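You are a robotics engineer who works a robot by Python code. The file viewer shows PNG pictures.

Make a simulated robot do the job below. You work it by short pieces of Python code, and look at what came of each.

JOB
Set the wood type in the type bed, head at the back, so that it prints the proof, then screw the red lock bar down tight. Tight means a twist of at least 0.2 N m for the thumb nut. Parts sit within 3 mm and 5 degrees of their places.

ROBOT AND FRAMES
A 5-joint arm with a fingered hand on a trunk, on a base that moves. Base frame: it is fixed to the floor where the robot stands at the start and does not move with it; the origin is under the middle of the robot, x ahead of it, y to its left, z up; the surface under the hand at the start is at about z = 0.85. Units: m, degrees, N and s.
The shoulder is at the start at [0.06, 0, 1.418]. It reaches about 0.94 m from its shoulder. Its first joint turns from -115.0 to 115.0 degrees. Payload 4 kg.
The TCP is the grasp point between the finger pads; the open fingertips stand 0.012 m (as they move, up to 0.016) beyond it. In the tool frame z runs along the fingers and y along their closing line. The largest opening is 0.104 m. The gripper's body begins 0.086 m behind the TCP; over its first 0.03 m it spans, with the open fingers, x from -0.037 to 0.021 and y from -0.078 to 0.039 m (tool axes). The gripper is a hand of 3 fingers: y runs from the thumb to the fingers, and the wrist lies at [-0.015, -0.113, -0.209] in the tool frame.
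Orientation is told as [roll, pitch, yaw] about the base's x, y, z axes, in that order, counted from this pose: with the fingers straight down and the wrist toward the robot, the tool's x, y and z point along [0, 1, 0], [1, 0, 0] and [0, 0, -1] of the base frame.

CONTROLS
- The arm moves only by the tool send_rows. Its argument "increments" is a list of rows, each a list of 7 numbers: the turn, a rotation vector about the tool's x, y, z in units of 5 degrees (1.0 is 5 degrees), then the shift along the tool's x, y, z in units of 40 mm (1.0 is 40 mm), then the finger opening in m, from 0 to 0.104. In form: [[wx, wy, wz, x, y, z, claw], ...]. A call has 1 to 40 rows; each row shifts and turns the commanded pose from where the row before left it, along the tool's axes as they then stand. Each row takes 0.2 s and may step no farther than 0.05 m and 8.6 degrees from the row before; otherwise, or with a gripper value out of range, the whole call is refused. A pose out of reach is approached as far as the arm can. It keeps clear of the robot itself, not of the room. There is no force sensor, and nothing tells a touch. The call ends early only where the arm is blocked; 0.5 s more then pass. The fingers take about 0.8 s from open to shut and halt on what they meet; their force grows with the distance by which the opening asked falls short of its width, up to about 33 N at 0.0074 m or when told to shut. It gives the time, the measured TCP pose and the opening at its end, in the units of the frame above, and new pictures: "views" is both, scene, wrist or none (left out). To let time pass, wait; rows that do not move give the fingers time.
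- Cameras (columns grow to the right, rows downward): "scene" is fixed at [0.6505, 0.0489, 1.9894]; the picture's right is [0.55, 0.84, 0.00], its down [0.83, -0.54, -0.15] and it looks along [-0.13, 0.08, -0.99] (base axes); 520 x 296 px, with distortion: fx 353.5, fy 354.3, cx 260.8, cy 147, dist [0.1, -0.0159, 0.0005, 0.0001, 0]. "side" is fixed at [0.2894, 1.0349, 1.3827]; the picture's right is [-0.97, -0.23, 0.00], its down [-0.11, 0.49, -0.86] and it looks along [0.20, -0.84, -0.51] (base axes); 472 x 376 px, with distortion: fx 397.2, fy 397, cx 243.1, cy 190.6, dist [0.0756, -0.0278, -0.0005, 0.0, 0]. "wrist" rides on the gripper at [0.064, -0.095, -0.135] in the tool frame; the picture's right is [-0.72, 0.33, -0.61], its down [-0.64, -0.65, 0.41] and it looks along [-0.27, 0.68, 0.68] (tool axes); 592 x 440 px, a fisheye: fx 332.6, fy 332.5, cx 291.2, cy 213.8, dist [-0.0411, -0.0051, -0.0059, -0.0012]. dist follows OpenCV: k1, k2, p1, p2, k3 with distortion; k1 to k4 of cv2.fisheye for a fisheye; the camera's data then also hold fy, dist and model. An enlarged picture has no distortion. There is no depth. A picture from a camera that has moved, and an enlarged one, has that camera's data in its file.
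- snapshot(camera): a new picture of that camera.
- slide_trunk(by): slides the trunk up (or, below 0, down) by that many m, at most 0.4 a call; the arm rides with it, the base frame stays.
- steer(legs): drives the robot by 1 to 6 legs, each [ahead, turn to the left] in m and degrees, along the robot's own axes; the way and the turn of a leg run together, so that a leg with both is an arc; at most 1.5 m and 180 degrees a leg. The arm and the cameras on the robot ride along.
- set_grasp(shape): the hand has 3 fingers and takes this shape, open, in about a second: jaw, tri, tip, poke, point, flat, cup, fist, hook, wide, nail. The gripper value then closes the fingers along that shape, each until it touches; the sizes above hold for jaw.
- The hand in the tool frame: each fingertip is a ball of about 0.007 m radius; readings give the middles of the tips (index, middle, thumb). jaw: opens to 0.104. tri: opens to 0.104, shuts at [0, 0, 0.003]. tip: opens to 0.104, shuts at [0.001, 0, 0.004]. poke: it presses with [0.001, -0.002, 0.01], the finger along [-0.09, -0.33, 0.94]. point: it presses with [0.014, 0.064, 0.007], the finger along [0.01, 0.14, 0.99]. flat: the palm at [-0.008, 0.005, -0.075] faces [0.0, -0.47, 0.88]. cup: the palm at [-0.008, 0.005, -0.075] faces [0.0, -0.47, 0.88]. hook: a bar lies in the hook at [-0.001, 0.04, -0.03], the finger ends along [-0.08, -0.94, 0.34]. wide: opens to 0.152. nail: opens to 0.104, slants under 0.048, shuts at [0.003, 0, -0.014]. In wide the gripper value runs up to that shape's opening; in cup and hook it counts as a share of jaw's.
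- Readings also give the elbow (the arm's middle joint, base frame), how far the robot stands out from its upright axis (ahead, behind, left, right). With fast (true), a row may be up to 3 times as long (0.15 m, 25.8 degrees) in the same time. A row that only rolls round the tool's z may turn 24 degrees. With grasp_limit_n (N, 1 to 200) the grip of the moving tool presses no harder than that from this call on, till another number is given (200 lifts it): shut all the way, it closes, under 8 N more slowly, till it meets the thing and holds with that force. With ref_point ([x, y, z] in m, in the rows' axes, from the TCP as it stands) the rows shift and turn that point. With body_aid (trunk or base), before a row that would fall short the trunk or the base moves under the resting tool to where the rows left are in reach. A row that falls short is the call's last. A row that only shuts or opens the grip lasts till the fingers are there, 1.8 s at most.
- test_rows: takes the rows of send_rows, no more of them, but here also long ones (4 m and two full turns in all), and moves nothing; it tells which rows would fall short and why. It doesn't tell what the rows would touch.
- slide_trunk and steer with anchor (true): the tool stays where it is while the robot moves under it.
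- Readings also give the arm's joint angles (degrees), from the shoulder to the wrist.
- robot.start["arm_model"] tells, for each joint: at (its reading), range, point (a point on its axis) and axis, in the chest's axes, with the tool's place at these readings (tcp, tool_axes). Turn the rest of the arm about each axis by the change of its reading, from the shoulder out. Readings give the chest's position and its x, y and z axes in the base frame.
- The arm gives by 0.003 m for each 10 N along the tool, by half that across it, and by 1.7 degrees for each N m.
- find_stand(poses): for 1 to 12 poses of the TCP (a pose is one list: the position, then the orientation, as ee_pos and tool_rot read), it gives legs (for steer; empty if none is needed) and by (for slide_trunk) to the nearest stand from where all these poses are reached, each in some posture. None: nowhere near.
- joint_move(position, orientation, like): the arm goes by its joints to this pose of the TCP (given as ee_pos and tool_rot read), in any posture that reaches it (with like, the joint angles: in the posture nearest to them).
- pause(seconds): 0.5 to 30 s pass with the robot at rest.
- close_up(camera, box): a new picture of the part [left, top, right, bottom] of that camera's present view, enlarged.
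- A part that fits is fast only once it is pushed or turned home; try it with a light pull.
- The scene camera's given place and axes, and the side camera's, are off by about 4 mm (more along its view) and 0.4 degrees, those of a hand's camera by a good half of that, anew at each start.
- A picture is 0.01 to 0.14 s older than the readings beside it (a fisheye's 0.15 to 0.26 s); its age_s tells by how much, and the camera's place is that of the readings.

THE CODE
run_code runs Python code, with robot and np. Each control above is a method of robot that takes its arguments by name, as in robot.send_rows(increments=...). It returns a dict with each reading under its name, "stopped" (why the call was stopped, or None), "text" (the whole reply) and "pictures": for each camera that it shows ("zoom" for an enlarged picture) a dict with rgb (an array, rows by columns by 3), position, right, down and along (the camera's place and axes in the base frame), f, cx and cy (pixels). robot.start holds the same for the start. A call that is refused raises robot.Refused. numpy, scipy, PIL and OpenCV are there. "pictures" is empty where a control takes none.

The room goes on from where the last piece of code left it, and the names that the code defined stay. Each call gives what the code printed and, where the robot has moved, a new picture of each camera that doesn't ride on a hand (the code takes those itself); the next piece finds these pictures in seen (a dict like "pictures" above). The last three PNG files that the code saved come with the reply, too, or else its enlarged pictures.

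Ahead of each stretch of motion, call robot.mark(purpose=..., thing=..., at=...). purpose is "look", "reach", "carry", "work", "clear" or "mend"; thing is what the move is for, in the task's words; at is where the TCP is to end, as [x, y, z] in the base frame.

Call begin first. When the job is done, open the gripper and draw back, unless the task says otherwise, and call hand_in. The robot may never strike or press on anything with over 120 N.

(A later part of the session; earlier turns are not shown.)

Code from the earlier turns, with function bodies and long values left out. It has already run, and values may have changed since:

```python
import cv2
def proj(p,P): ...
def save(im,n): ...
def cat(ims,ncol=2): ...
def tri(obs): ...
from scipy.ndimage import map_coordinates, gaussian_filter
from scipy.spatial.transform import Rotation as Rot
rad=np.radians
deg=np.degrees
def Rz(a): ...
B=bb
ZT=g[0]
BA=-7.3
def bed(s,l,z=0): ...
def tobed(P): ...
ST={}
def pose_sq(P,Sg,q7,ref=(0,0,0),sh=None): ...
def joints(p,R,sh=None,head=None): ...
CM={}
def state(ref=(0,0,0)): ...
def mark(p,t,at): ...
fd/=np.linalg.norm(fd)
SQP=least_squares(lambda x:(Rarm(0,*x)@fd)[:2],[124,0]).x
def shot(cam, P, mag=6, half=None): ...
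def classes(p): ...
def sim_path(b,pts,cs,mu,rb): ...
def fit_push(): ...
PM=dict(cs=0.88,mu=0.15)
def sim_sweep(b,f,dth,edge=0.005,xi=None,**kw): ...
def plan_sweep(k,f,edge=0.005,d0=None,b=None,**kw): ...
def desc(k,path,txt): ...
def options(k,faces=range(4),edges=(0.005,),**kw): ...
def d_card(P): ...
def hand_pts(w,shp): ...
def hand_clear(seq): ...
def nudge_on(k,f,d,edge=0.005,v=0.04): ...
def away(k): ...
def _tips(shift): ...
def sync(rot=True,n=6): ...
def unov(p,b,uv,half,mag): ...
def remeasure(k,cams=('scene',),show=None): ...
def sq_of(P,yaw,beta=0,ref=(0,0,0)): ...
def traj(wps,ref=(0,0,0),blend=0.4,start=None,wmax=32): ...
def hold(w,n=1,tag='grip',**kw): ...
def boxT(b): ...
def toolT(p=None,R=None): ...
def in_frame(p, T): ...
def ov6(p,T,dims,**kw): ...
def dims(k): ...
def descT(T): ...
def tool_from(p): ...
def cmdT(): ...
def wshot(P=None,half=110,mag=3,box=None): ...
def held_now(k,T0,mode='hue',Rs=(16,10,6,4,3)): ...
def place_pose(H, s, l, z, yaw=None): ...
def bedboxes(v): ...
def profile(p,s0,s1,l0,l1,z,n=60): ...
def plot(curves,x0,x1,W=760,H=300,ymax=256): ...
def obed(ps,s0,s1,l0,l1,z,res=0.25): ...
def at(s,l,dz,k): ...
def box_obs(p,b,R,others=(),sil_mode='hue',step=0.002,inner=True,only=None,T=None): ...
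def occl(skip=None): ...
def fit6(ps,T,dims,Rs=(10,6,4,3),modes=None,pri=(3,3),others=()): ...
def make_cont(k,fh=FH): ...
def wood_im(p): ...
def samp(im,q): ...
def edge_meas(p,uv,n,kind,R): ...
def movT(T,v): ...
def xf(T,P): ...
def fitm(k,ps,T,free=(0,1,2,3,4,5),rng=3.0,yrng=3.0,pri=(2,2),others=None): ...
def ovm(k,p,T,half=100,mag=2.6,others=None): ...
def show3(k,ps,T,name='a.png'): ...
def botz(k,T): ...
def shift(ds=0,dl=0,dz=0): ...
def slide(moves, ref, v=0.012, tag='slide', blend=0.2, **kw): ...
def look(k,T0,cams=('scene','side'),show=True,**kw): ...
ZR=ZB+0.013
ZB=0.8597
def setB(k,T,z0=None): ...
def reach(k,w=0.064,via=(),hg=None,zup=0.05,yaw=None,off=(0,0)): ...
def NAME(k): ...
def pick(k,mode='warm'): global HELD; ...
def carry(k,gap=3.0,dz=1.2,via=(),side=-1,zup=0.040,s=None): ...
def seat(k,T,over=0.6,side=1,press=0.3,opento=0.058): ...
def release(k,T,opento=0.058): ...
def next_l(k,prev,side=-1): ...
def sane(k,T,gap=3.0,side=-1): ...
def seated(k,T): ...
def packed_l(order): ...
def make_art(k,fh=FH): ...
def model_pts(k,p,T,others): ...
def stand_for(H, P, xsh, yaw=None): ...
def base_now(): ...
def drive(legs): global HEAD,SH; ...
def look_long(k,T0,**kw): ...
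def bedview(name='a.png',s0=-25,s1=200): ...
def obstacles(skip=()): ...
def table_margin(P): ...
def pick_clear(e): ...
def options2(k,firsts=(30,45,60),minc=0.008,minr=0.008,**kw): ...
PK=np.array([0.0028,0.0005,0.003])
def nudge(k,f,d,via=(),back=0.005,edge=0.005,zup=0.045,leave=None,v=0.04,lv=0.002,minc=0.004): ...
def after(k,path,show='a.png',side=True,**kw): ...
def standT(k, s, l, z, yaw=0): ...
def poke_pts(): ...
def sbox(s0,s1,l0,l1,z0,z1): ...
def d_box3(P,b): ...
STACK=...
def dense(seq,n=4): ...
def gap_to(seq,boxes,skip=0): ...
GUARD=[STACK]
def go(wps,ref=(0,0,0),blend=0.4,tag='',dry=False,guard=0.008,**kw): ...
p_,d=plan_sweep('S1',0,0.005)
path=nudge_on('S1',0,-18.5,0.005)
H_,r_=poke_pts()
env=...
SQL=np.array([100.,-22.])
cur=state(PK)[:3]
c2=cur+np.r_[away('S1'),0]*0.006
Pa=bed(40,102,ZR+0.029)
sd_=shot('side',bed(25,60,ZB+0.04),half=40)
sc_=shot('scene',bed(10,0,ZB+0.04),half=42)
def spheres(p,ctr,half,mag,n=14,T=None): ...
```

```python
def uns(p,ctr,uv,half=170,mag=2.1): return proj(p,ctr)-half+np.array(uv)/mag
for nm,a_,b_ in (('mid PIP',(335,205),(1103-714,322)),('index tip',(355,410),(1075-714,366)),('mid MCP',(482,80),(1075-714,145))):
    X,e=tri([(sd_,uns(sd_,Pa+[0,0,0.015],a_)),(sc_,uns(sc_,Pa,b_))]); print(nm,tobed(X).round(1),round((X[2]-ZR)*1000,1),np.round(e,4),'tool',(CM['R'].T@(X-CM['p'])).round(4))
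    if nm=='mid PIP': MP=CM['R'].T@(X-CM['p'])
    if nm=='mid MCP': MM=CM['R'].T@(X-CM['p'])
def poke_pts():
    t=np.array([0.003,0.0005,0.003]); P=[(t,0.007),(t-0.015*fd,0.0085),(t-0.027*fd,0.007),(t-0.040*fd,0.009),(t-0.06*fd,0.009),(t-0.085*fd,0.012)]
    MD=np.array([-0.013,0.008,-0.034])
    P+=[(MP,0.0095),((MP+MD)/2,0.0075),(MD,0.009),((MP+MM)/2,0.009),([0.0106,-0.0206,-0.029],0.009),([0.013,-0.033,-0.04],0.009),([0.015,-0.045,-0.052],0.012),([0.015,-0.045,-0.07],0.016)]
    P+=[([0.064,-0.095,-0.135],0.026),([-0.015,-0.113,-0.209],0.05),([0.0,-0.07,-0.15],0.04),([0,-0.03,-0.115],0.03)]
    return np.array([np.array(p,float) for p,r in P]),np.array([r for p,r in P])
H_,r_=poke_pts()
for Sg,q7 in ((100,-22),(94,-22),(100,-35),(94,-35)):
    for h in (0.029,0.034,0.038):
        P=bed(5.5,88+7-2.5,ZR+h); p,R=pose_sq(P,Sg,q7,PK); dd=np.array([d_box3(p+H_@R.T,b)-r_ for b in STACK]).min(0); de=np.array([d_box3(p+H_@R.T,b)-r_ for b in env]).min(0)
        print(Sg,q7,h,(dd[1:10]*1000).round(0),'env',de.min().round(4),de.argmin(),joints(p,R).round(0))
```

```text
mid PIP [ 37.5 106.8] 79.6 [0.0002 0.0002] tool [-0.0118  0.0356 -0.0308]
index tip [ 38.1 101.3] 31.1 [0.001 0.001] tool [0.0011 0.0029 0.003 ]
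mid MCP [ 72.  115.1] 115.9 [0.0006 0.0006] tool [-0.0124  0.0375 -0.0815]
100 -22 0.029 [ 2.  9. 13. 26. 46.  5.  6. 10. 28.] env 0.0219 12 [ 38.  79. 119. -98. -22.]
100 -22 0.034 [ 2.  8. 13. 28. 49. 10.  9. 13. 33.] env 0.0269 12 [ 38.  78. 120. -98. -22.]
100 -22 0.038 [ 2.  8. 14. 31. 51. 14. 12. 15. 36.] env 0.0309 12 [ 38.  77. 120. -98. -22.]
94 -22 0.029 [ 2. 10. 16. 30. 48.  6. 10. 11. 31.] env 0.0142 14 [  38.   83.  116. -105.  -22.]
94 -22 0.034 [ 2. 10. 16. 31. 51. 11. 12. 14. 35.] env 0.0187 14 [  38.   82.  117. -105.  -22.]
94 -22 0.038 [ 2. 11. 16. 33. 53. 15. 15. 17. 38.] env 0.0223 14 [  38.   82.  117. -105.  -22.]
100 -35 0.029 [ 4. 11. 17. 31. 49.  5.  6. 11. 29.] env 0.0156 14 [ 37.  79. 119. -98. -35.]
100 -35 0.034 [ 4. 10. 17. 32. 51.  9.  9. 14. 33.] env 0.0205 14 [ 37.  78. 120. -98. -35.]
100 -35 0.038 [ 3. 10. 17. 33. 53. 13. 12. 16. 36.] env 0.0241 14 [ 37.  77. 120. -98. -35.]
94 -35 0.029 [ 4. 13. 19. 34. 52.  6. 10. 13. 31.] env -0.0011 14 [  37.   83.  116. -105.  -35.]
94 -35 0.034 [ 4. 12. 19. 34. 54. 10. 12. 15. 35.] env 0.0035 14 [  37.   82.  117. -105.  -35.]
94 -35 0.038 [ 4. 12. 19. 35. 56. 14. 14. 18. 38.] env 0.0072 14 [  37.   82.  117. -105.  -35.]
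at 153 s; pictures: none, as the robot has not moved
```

```python
def stackview(name='b.png'):
    sc_=shot('scene',bed(0,0,ZB+0.04),half=42); ls,pr=profile(sc_,-1,1.5,-95,-78,ZR+0.052,8); g=np.gradient(pr[:,0]-pr[:,2]); 
    ls2,pr2=profile(sc_,4.3,6.0,-30,70,ZR+0.052,8); v=gaussian_filter(pr2[:,0],3); seams=[round(ls2[np.abs(ls2-c)<4][v[np.abs(ls2-c)<4].argmin()],2) for c in (59.5,31.8,4.5)]
    print('owl right edge',round(ls[g.argmax()],2),'seams',seams); save(obed(sc_,-45,35,-110,115,ZR+0.052,0.2),name); return sc_
stackview()
go([(bed(7,100,ZR+0.031),None,None,0.04),(bed(7,93.0,ZR+0.031),None,None,0.008)],ref=PK,tag='shift stack',guard=None,blend=0.2); print(ST['tips'][0])
sc_=stackview(); sd_=shot('side',bed(10,80,ZB+0.045)); save(cv2.resize(sd_['rgb'],None,fx=1.6,fy=1.6,interpolation=cv2.INTER_CUBIC),'a.png')
```

```text
owl right edge -85.0 seams [np.float64(60.65), np.float64(32.7), np.float64(5.4)]
shift stack t 155.0 tcp [0.5392 0.1757 0.9049] err mm [0.4 0.5 0.2] deg [-0.21 -0.11  0.06] w 0.0 
[0.0027 0.0002 0.0031]
owl right edge -86.3 seams [np.float64(59.15), np.float64(31.4), np.float64(4.05)]
at 155 s; pictures: scene, side, b.png, a.png
```

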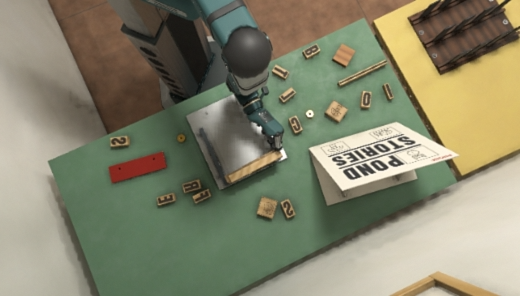

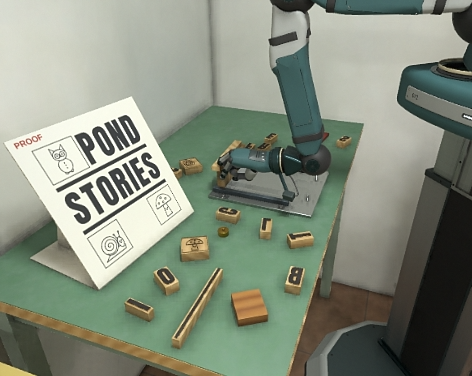

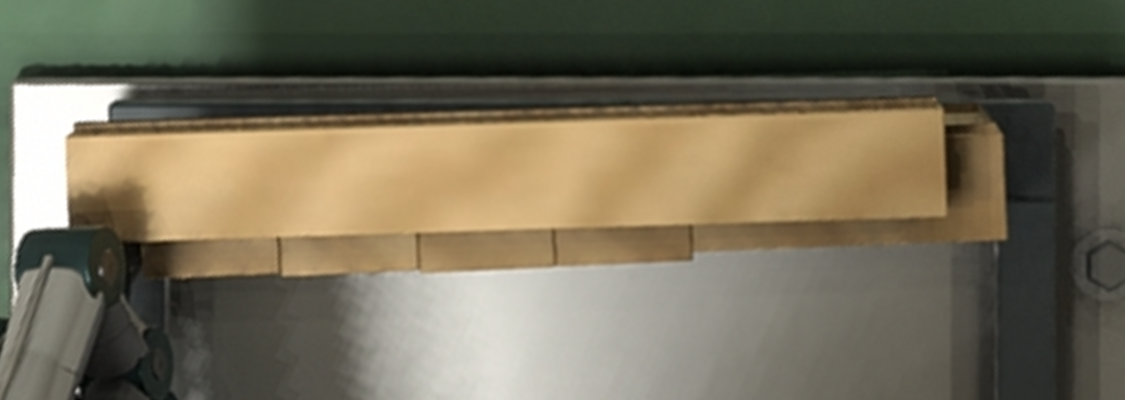

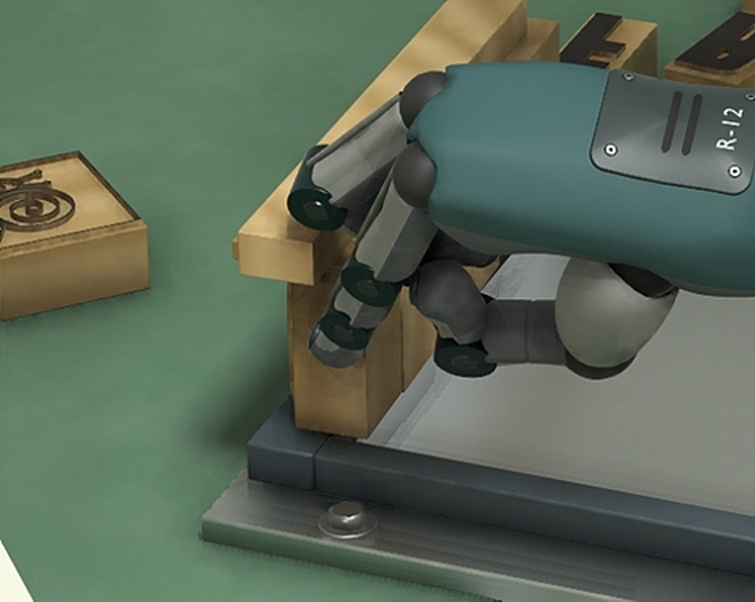

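```python
go([(bed(7,92.5,ZR+0.031),None,None,0.004)],ref=PK,tag='shift stack',guard=None,blend=0.2)
sc_=stackview()
```

```text
shift stack t 155.6 tcp [0.5383 0.1759 0.9053] err mm [-0.5  1.2  0.6] deg [-0.21 -0.11  0.11] w 0.0 
owl right edge -87.0 seams [np.float64(58.5), np.float64(30.7), np.float64(3.45)]
at 156 s; pictures: scene, side, b.png
```

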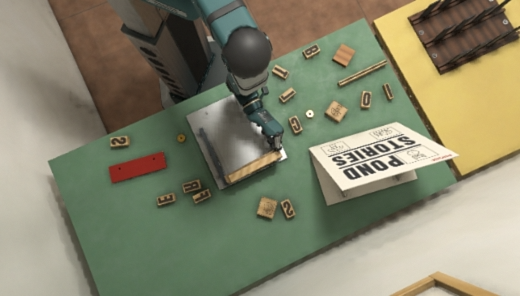

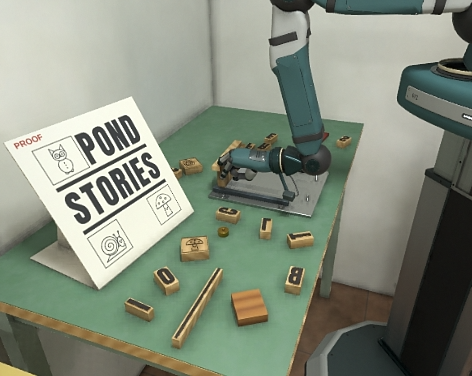

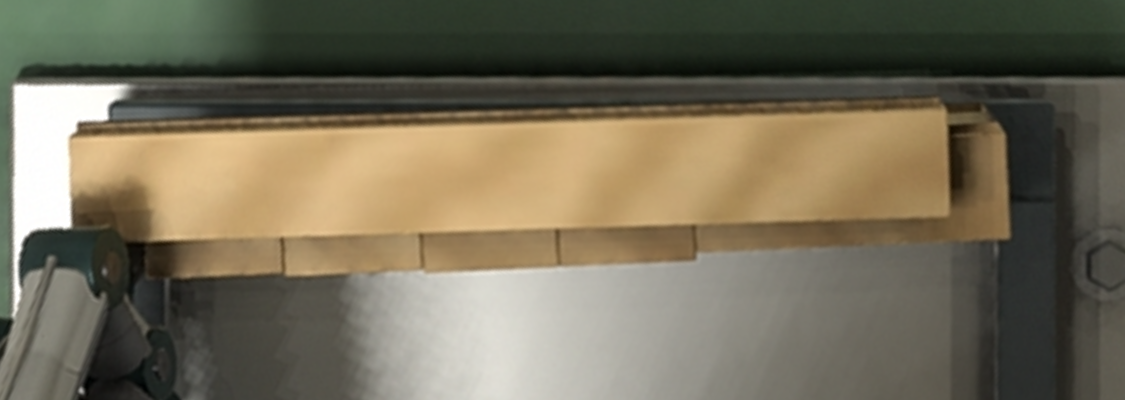

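```python
STACK[:]=[sbox(-13,10.8,56,86.5,ZR,ZR+0.052),sbox(-17,9,-25,58,ZR,ZR+0.052),sbox(-20,3.5,-87.5,-23,ZR,ZR+0.052),sbox(-26,2,-75,99.5,ZR+0.052,ZR+0.065)]
go([(bed(7,101,ZR+0.031),None,None,0.02)],ref=PK,tag='off',guard=None,blend=0.2)
SQ0=np.array([174.,0.])
def sq_col(P,beta):
    # hand square to the bed's long axis, pitched by beta
    return sq_of(P,BA,beta,PK)
Pt=bed(-5,2,ZR+0.065+0.007+0.012)
go([(bed(40,100,ZR+0.034),None,None,0.05),(bed(45,75,ZR+0.095),None,None,0.1),(bed(25,20,ZR+0.105),sq_col(Pt,15),None,0.1),(Pt+[0,0,0.01],sq_col(Pt,31),None,0.08),(Pt,None,None,0.04)],ref=PK,tag='over rule',guard=0.005); print(ST['tips'][0],ST['q'])
sc_=stackview(); sd_=shot('side',bed(10,0,ZB+0.05),half=40); w=wshot(box=(100,150,480,440))
save(cat([spheres(sd_,bed(5,0,ZR+0.055),200,1.9),cv2.resize(w['rgb'],None,fx=0.6,fy=0.6,interpolation=cv2.INTER_AREA)],2),'a.png')
```

```text
off t 156.7 tcp [0.5402 0.1824 0.9066] err mm [ 0.3 -0.7  1.9] deg [-0.06 -0.06  0.26] w 0.0 
gap to stack (0.0076, 0, 0)
over rule t 161.5 tcp [0.5427 0.0827 0.9578] err mm [ 0.8  0.2 -0. ] deg [-0.08  0.11  0.09] w 0.0 
[0.0027 0.0002 0.0031] [49.6 53.5  0.  93.3  0.  27.2 -8. ]
owl right edge -87.05 seams [np.float64(58.45), np.float64(34.85), np.float64(7.3)]
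at 161 s; pictures: scene, side, b.png, a.png
```

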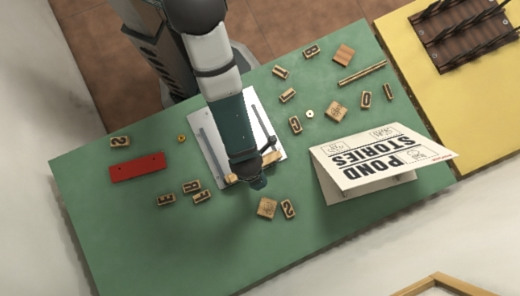

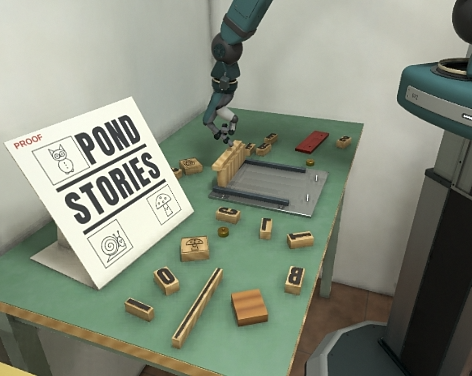

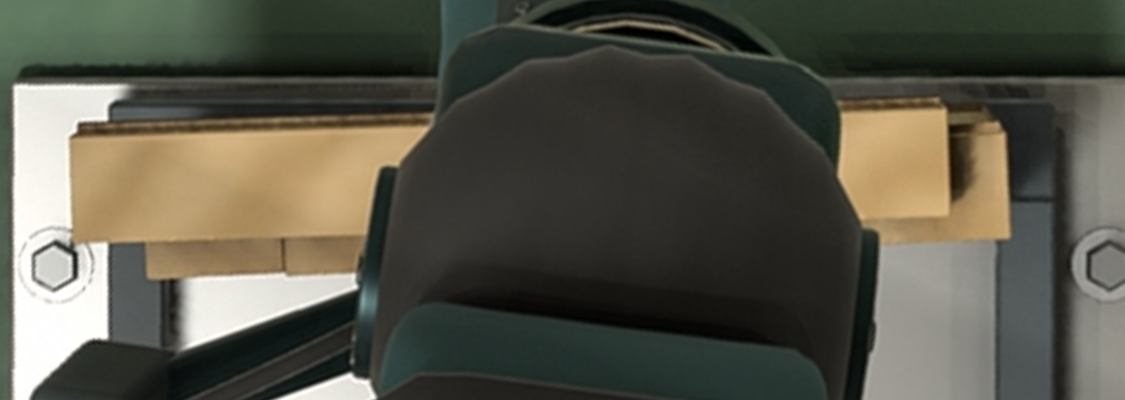

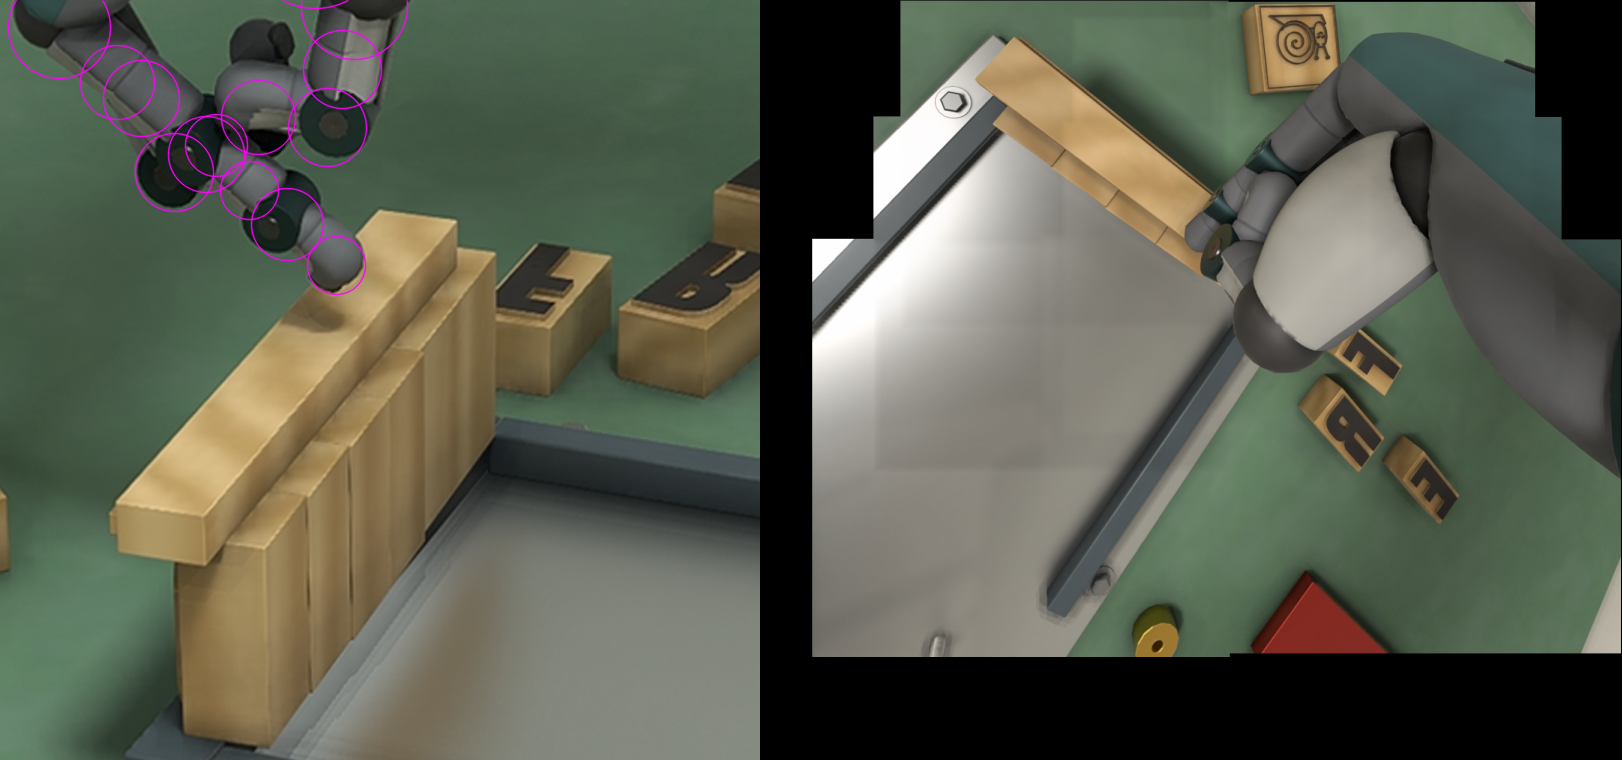

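```python
def tipcol():
    P=ST['p']*0.4+CM['p']*0.6+CM['R']@ST['tips'][0]; s,l=tobed(P); h=(P[2]-ZR)*1000
    print('tip s %.1f l %.1f h %.1f | radius %.1f angle %.1f | bend'%(s,l,h,np.hypot(s,h),deg(np.arctan2(s,h))),((ST['tips'][0]-PK)*1000).round(1))
def colshot():
    sd_=shot('side',bed(25,0,ZB+0.04),half=46); sc_=shot('scene',bed(30,0,ZB+0.03),half=42)
    save(cat([cv2.resize(sd_['rgb'],None,fx=1.4,fy=1.4,interpolation=cv2.INTER_CUBIC),cv2.resize(sc_['rgb'],None,fx=1.3,fy=1.3,interpolation=cv2.INTER_CUBIC)],2),'a.png'); return sd_,sc_
P1=bed(-5,2,ZR+0.073); P2=bed(-8.0,2,ZR+0.0675); mark('mend','swing the first line back into the bed',bed(62,2,ZB+0.016))
go([(P1,None,None,0.025),(P2,None,None,0.01)],ref=PK,tag='clamp',guard=None,blend=0.2); tipcol(); sd_,sc_=colshot()
```

```text
clamp t 163.3 tcp [0.5452 0.0826 0.9427] err mm [0.3 0.5 1.4] deg [ 0.08 -0.01 -0.05] w 0.0 
tip s -5.7 l 2.0 h 70.7 | radius 70.9 angle -4.6 | bend [-0.2 -3.4 -1. ]
at 163 s; pictures: scene, side, a.png
```

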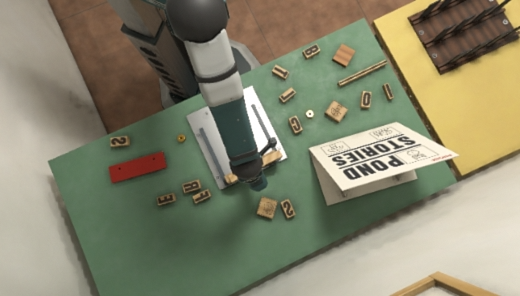

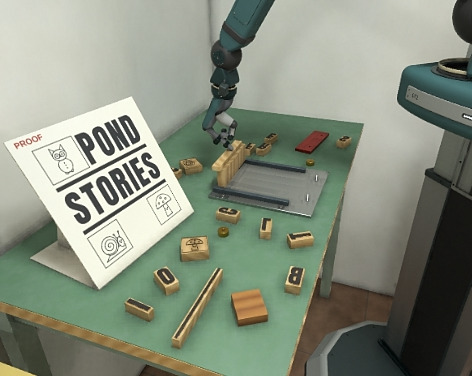

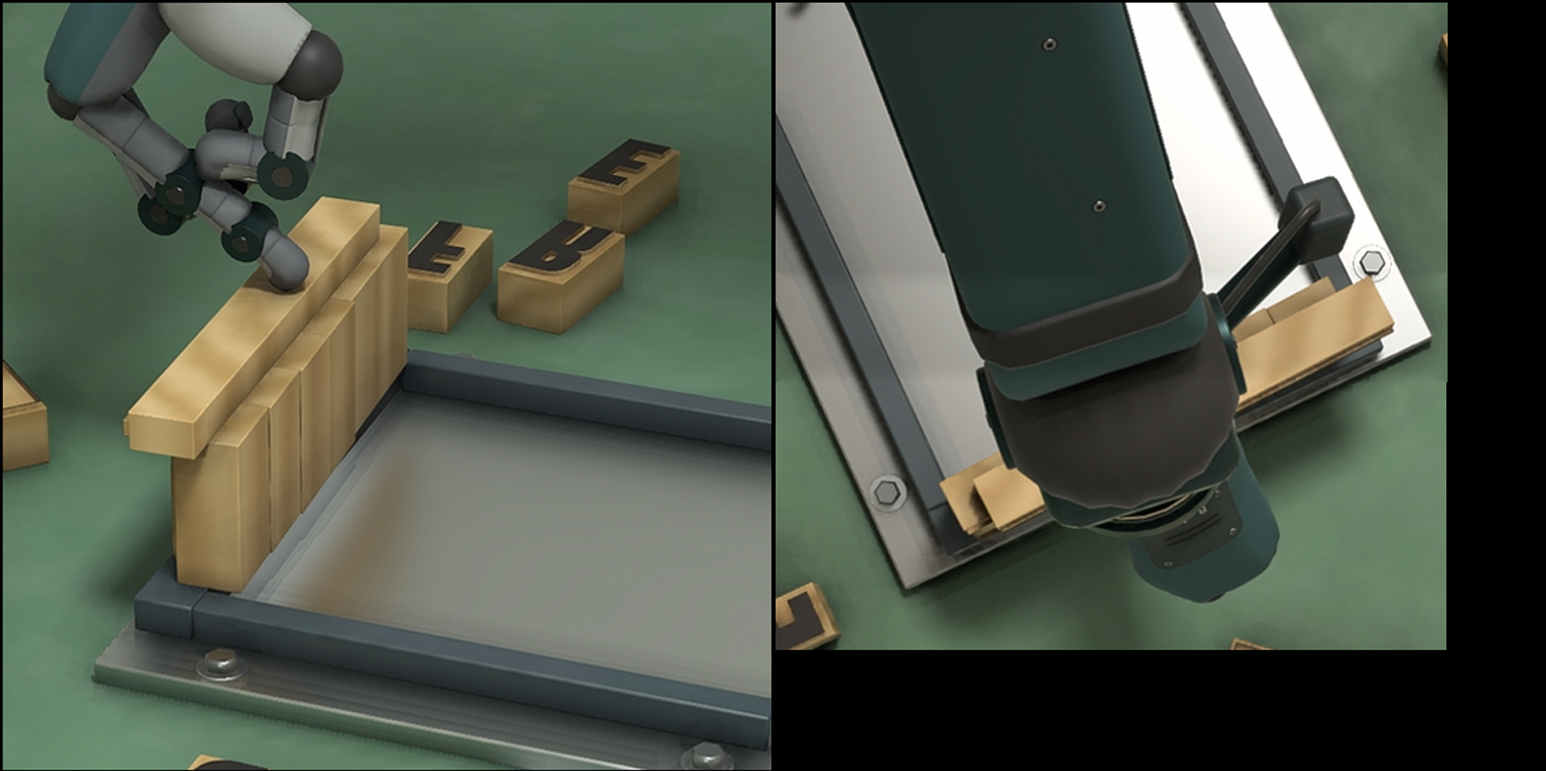

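```python
PKB=PK+np.array([0,-0.0075,-0.0023])
def col_wp(al,v=0.03,rad_=71.0):
    beta=31-54*al/88; x=5.7+6.3*rad(al-54*al/88)
    s=rad_*np.sin(rad(al))-x*np.cos(rad(al)); h=rad_*np.cos(rad(al))+x*np.sin(rad(al)); P=bed(s,2,ZR+h/1000)
    return (P,sq_of(P,BA,beta,PKB),None,v)
go([col_wp(0,0.008)]+[col_wp(a,0.02) for a in (4,8,12,15)],ref=PKB,tag='tilt',guard=None,blend=0.3); tipcol(); sd_,sc_=colshot()
```

```text
tilt t 165.5 tcp [0.5316 0.0849 0.9442] err mm [1.2 0.9 4.9] deg [ 0.11 -0.11 -0.31] w 0.0 
tip s 8.5 l 2.2 h 69.5 | radius 70.0 angle 7.0 | bend [-0.2 -3.4 -1. ]
at 166 s; pictures: scene, side, a.png
```

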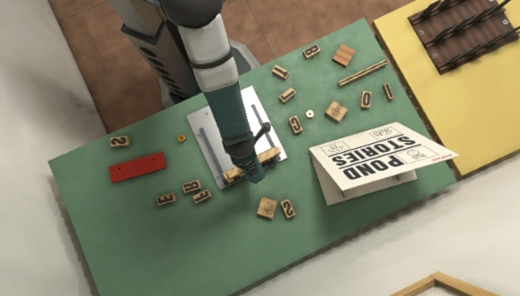

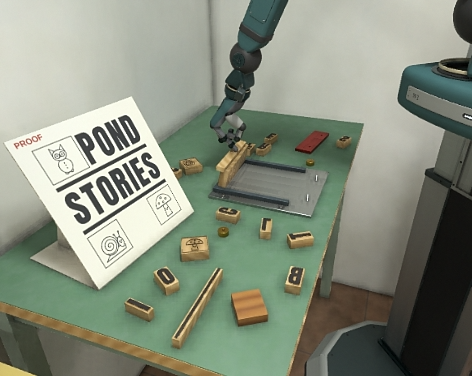

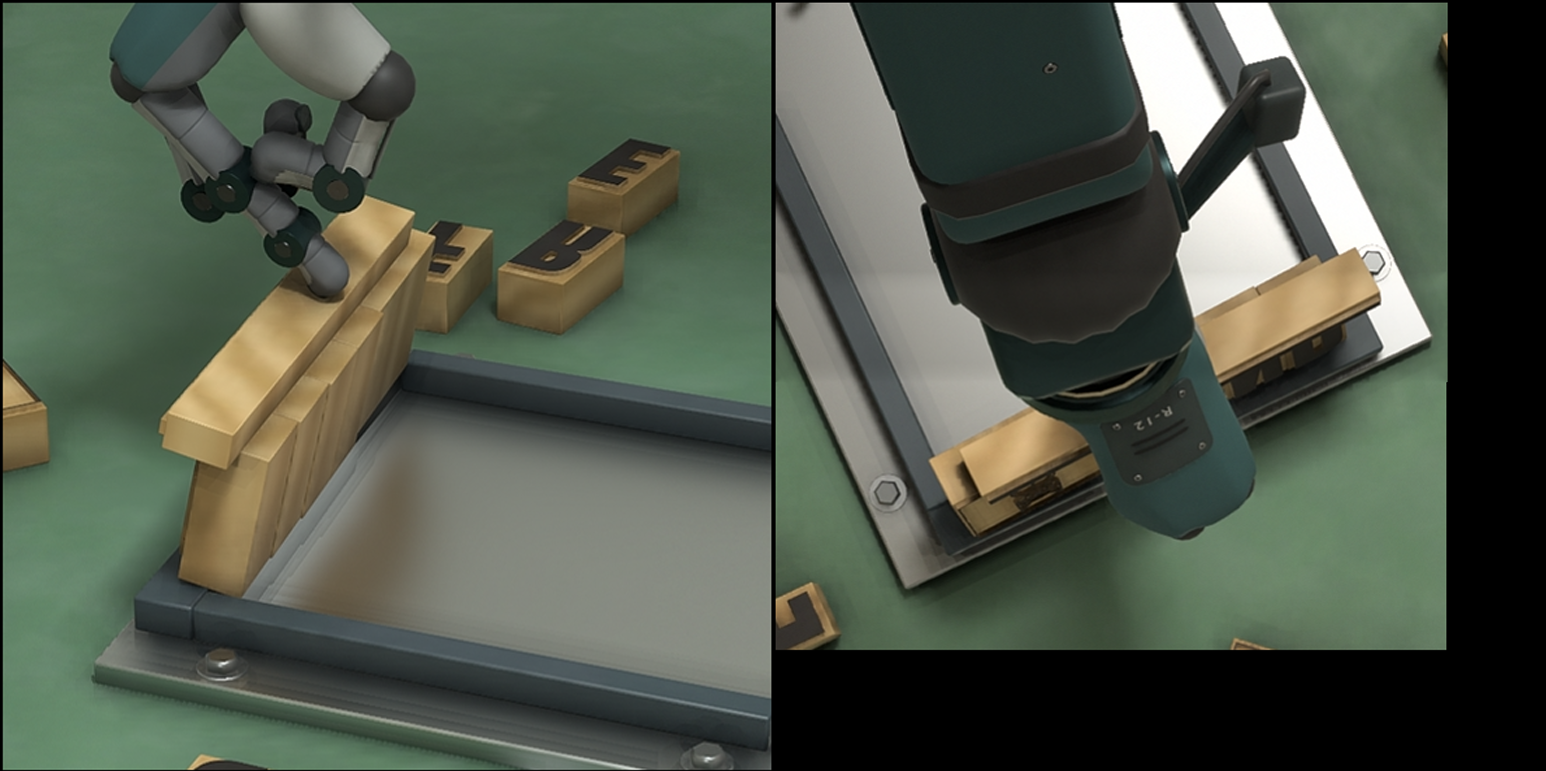

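```python
PKB=PK+np.array([0,-0.0042,-0.0012])
go([col_wp(a,0.025,68.6) for a in (15,20,25,30,35,40,45,50,55)],ref=PKB,tag='swing',guard=None,blend=0.3); tipcol(); sd_,sc_=colshot()
```

```text
swing t 168.3 tcp [0.4827 0.0919 0.9215] err mm [-5.6  2.2  2.4] deg [0.33 0.71 0.05] w 0.0 
tip s 50.8 l 1.8 h 46.2 | radius 68.7 angle 47.7 | bend [-0.7 -1.1 -0.3]
at 168 s; pictures: scene, side, a.png
```

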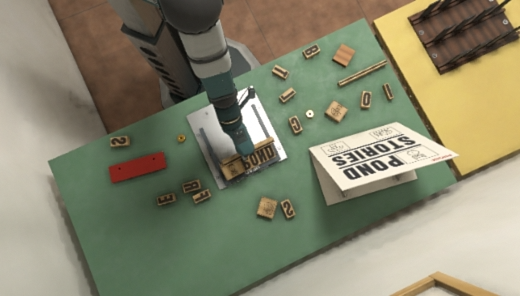

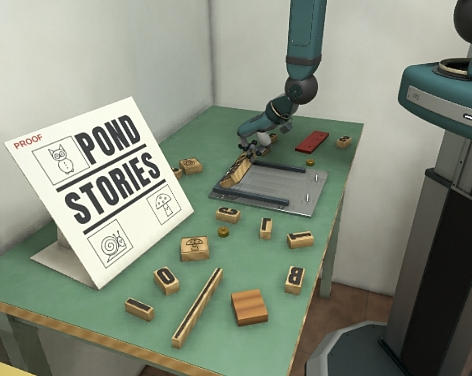

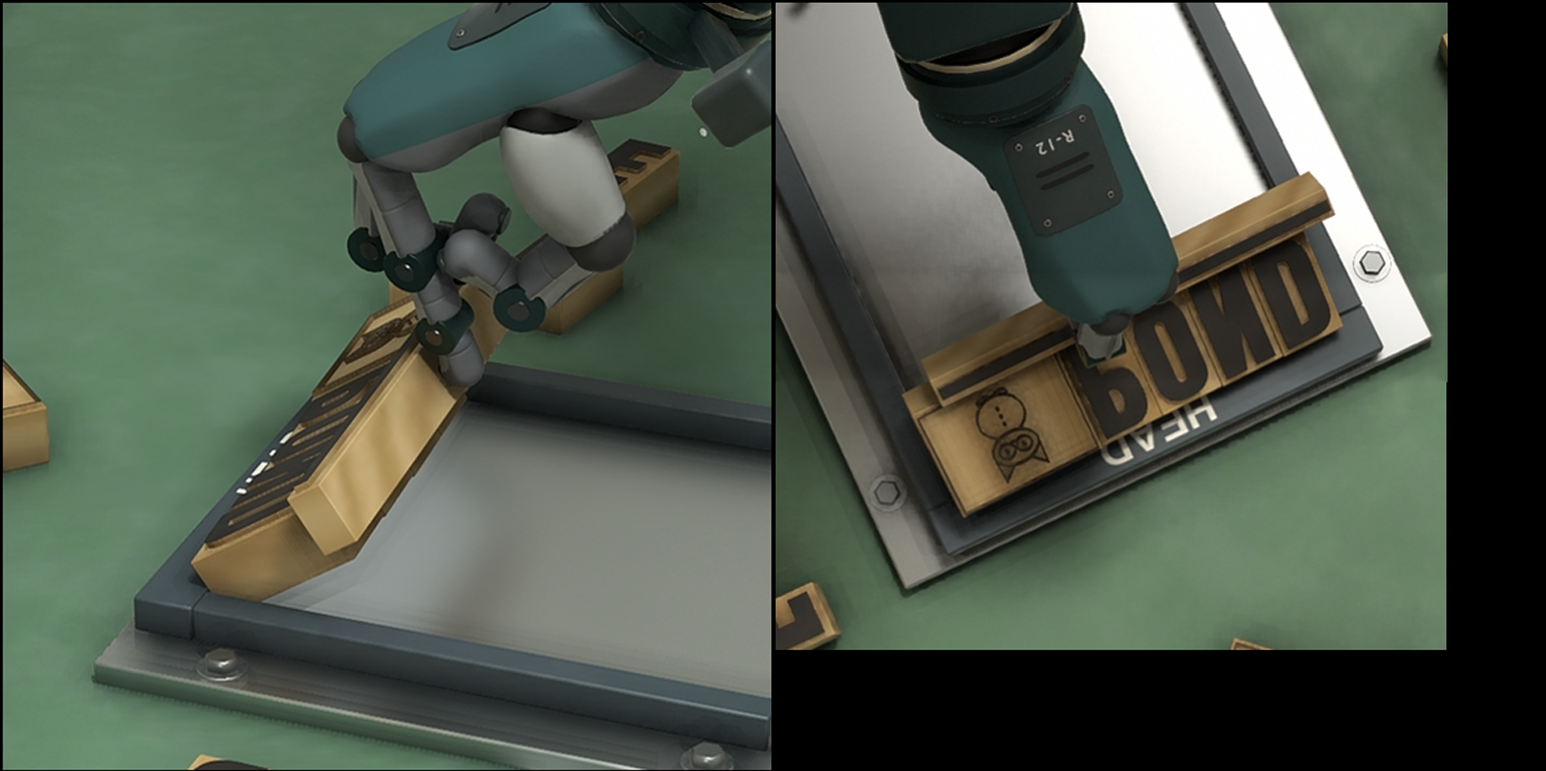

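```python
go([col_wp(56,0.012,70.0)]+[col_wp(a,0.022,70.3) for a in (60,65,70,75,80,84)]+[col_wp(88,0.012,70.3)],ref=PKB,tag='swing',guard=None,blend=0.3); tipcol(); sd_,sc_=colshot()
```

```text
swing t 171.1 tcp [0.4621 0.0945 0.8879] err mm [-7.   2.1  1.6] deg [-0.05  0.41  0.1 ] w 0.0 
tip s 67.2 l 0.9 h 13.9 | radius 68.6 angle 78.3 | bend [-1.4  1.5  0. ]
at 171 s; pictures: scene, side, a.png
```

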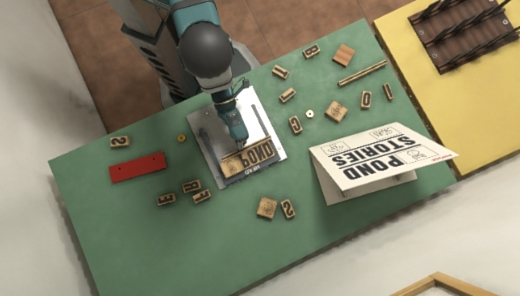

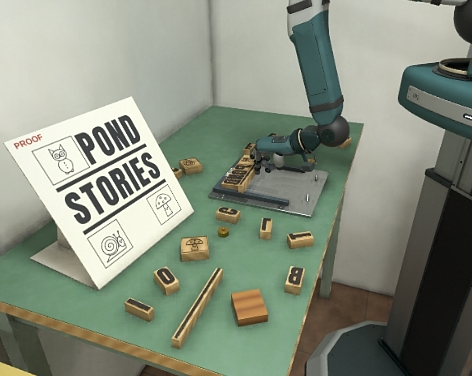

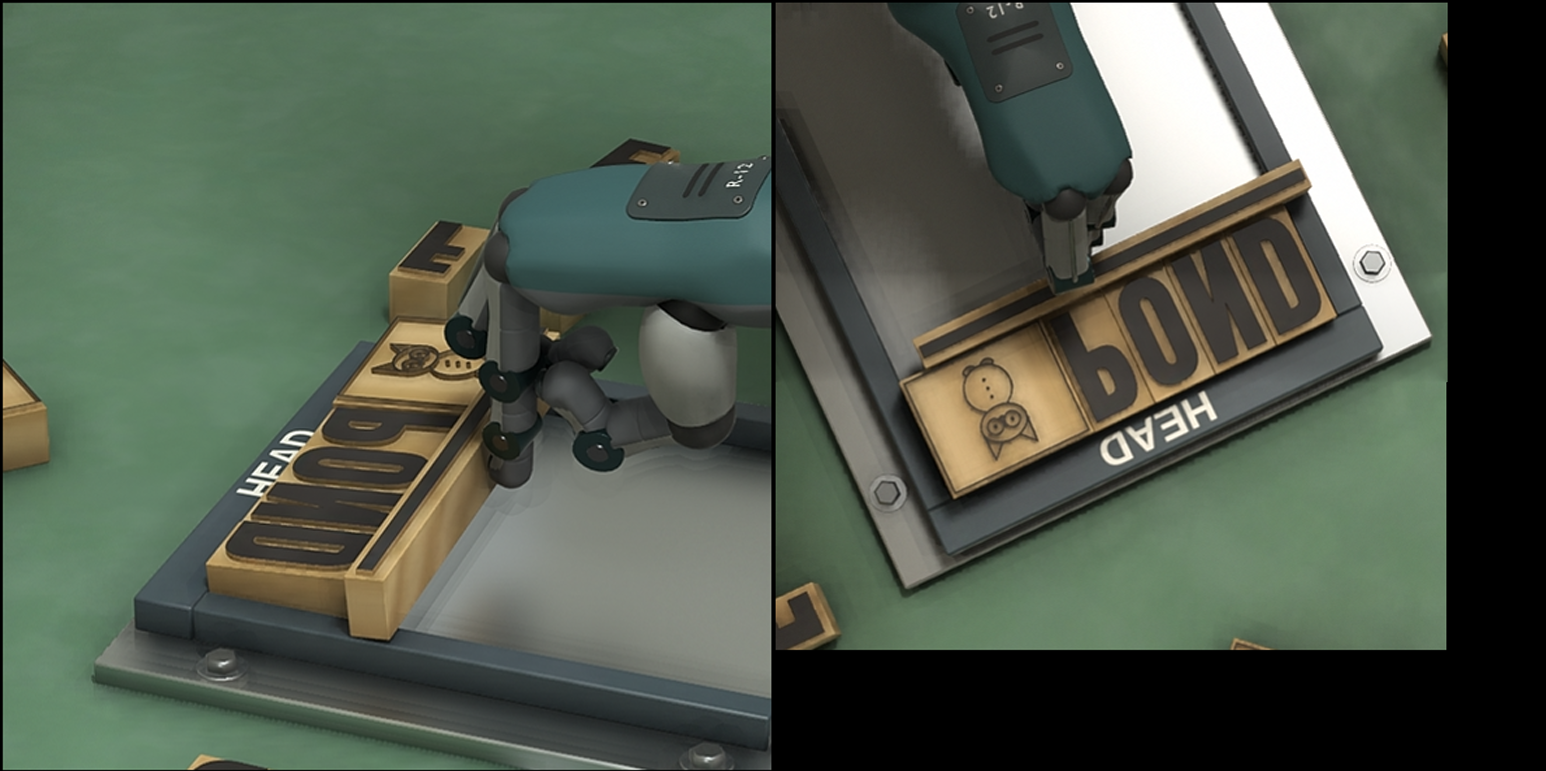

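```python
cur=state(PK)[:3]
go([(cur+shift(5,0,0),None,None,0.012),(cur+shift(12,0,-1),None,None,0.005),(cur+shift(26,0,-1),None,None,0.025)],ref=PK,tag='unclamp',guard=None,blend=0.2); tipcol(); sd_,sc_=colshot()
```

```text
unclamp t 174.1 tcp [0.4434 0.0971 0.8858] err mm [0.1 1.3 0.5] deg [0.03 0.3  0.18] w 0.0 
tip s 91.2 l 1.0 h 11.2 | radius 91.9 angle 83.0 | bend [-1.2  0.2  0.8]
at 174 s; pictures: scene, side, a.png
```

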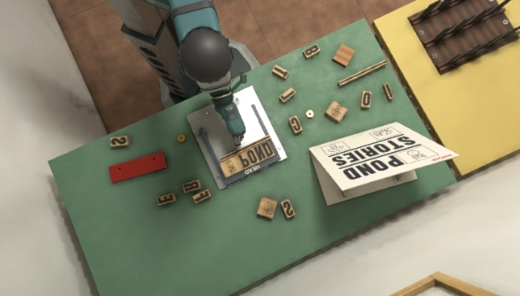

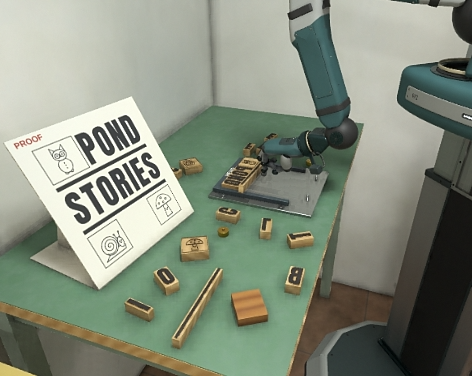

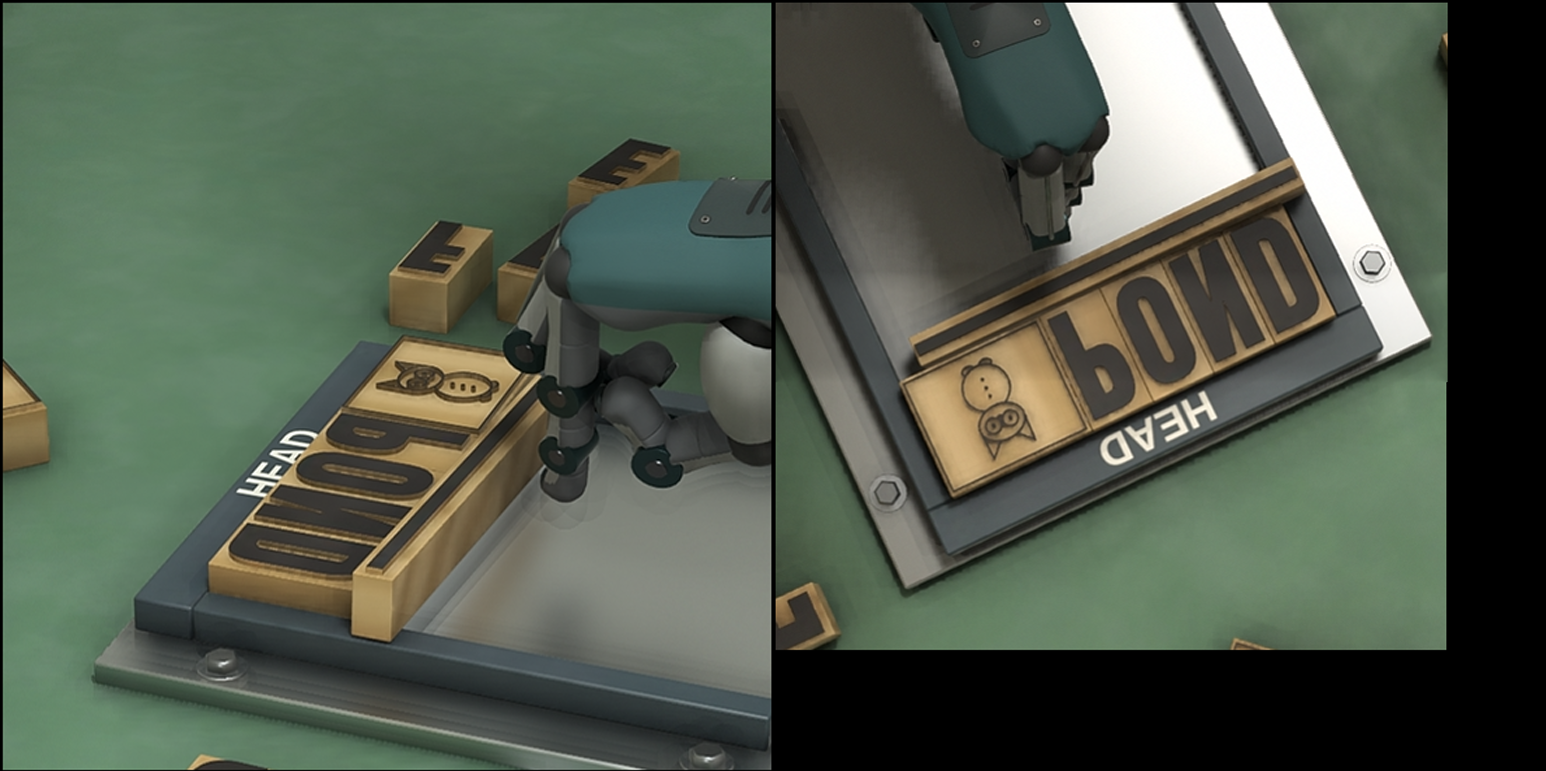

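```python
GUARD.clear()
for k in ['D','N','O1','P']:
    T,v_,e=fitm(k,[sc_,sd_],boxT(B[k]),free=(0,1,2,5),rng=1,yrng=0,others=occl(k)[:3]); print(k,descT(T),botz(k,T))
T0=np.eye(4); T0[:3,:3]=Rz(BA)@Rot.from_euler('x',4,degrees=True).as_matrix(); T0[:3,3]=bed(59,12,ZB+0.0165)
T,en=look_long('rule1',T0,rng=2,yrng=0)
le=en[0][1]; SQ=SQP+[0,-13]; zf=ZR+0.012; se=en[0][0]
mark('mend','rule',bed(se,93,zf)); cur=state(PK)[:3]
go([(np.r_[cur[:2],ZB+0.046],None,None,0.08),(bed(se+8,le+12,ZB+0.050),SQ,None,0.12),(bed(se,le+12,zf+0.008),None,None,0.08),(bed(se,le+11,zf),None,None,0.04),(bed(se,le+7,zf),None,None,0.03),(bed(se,89.5+5.7,zf),None,None,0.015)],ref=PK,tag='slide rule',blend=0.3)
T0=T.copy(); T0[:3,3]+=shift(0,89.5-le,0); T,en=look_long('rule1',T0,rng=2,yrng=0)
```

```text
D pos [0.5196 0.159  0.87  ] bed [26.1 72.2] roll 0.0 pitch 0.0 yaw -7.4 -0.12
N pos [0.5161 0.1313 0.8701] bed [25.9 44.3] roll 0.0 pitch 0.0 yaw -7.5 -0.02
O1 pos [0.5123 0.1042 0.8701] bed [26.1 16.9] roll 0.0 pitch 0.0 yaw -7.4 -0.01
P pos [0.5087 0.077  0.87  ] bed [ 26.  -10.6] roll 0.0 pitch 0.0 yaw -7.5 -0.09
rule1 off [-0.65 -0.83  0.18  0.3  -0.53 -0.49] [(478, 0.15), (510, 0.13)] pos [0.4783 0.1029 0.8763] bed [59.7 11.2] roll 4.3 pitch -0.5 yaw -8.1 ends (s,l,z) [[58.8, 98.6, 12.8], [60.3, -74.7, -0.3]]
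slide rule t 177.4 tcp [0.489  0.1834 0.8858] err mm [ 0.4 -0.2 -0.1] deg [0.   0.11 0.15] w 0.0 
rule1 off [-0.47 -0.14 -0.09 -0.17 -0.24  0.18] [(444, 0.15), (183, 0.21)] pos [0.4766 0.0938 0.8762] bed [60.1  1.9] roll 4.1 pitch -0.7 yaw -7.9 ends (s,l,z) [[59.5, 89.4, 12.4], [60.4, -84.0, -0.1]]
at 177 s; pictures: scene, side, a.png
```

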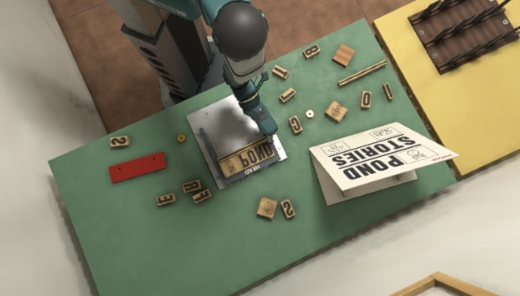

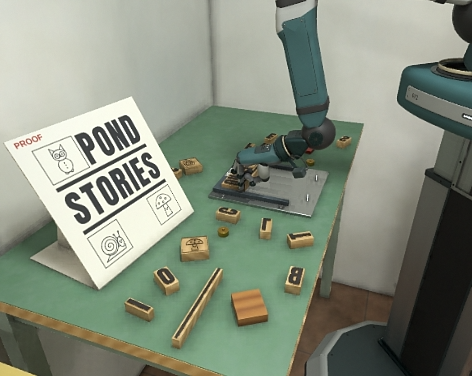

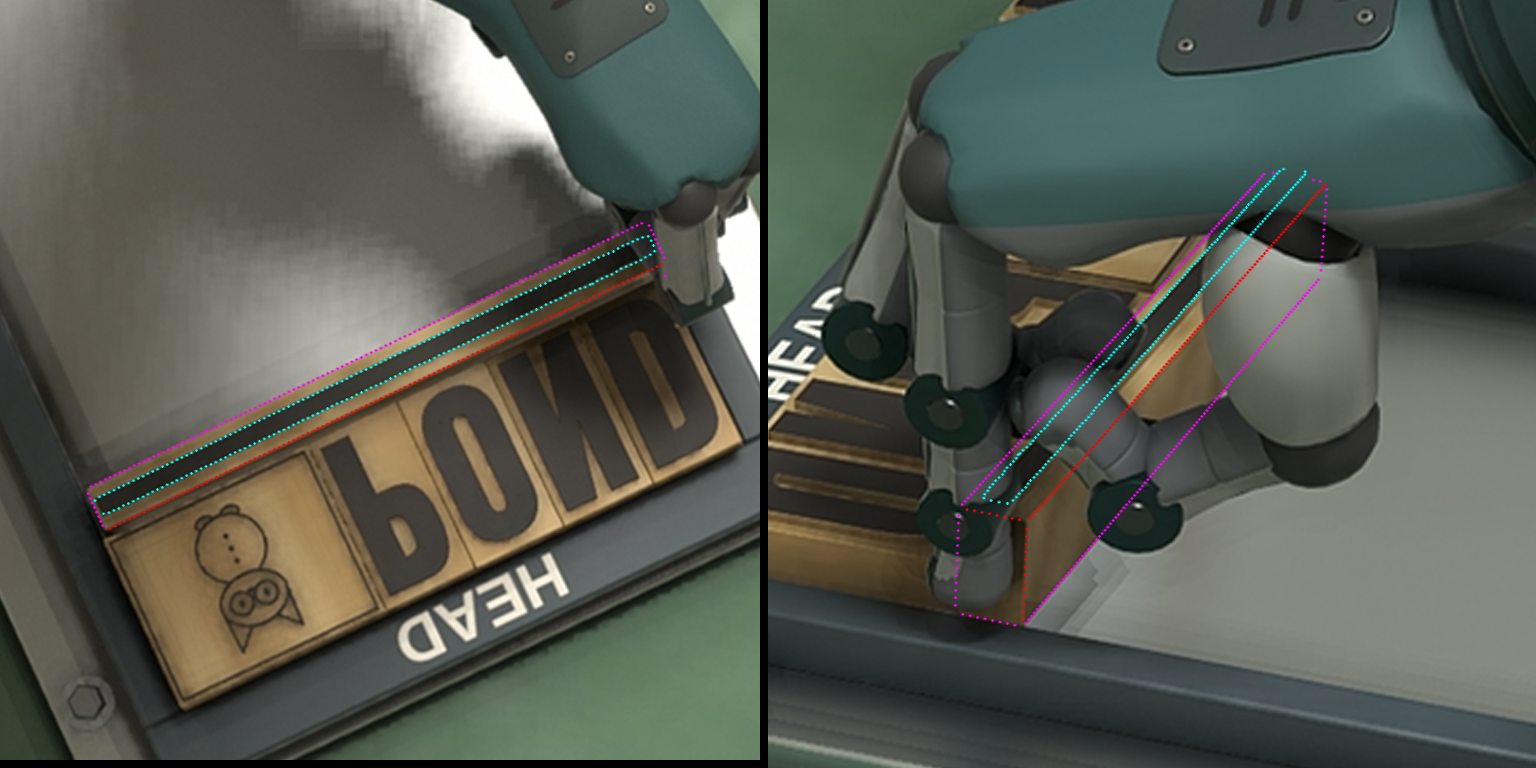

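```python
cur=state(PK)[:3]
go([(cur+shift(0,-3.1,0),None,None,0.006)],ref=PK,tag='slide rule',blend=0.2)
T0=T.copy(); T0[:3,3]+=shift(0,-2.5,0); Ta,en=look_long('rule1',T0,rng=2,yrng=0)
T1=np.eye(4); T1[:3,:3]=Rz(BA); T1[:3,3]=bed(60,0,ZB+0.0104); Tb,en=look_long('rule1',T1,rng=1,yrng=0)
```

```text
slide rule t 178.3 tcp [0.4888 0.1817 0.8854] err mm [ 0.6  1.2 -0.5] deg [-0.09  0.11  0.32] w 0.0 
rule1 off [ 1.37  0.54  0.74  0.89 -2.05 -0.78] [(426, 0.18), (92, 0.83)] pos [0.4777 0.0916 0.877 ] bed [58.8 -0.1] roll 5.0 pitch -2.7 yaw -8.8 ends (s,l,z) [[56.6, 87.4, 14.6], [59.9, -85.8, -0.7]]
rule1 off [-0.44 -0.57 -0.12  0.27  0.1  -0.29] [(427, 0.19), (204, 0.21)] pos [0.476  0.0914 0.87  ] bed [60.4 -0.6] roll 0.3 pitch 0.1 yaw -7.8 ends (s,l,z) [[60.0, 86.4, 0.3], [60.9, -87.4, -0.6]]
at 178 s; pictures: scene, side, a.png
```

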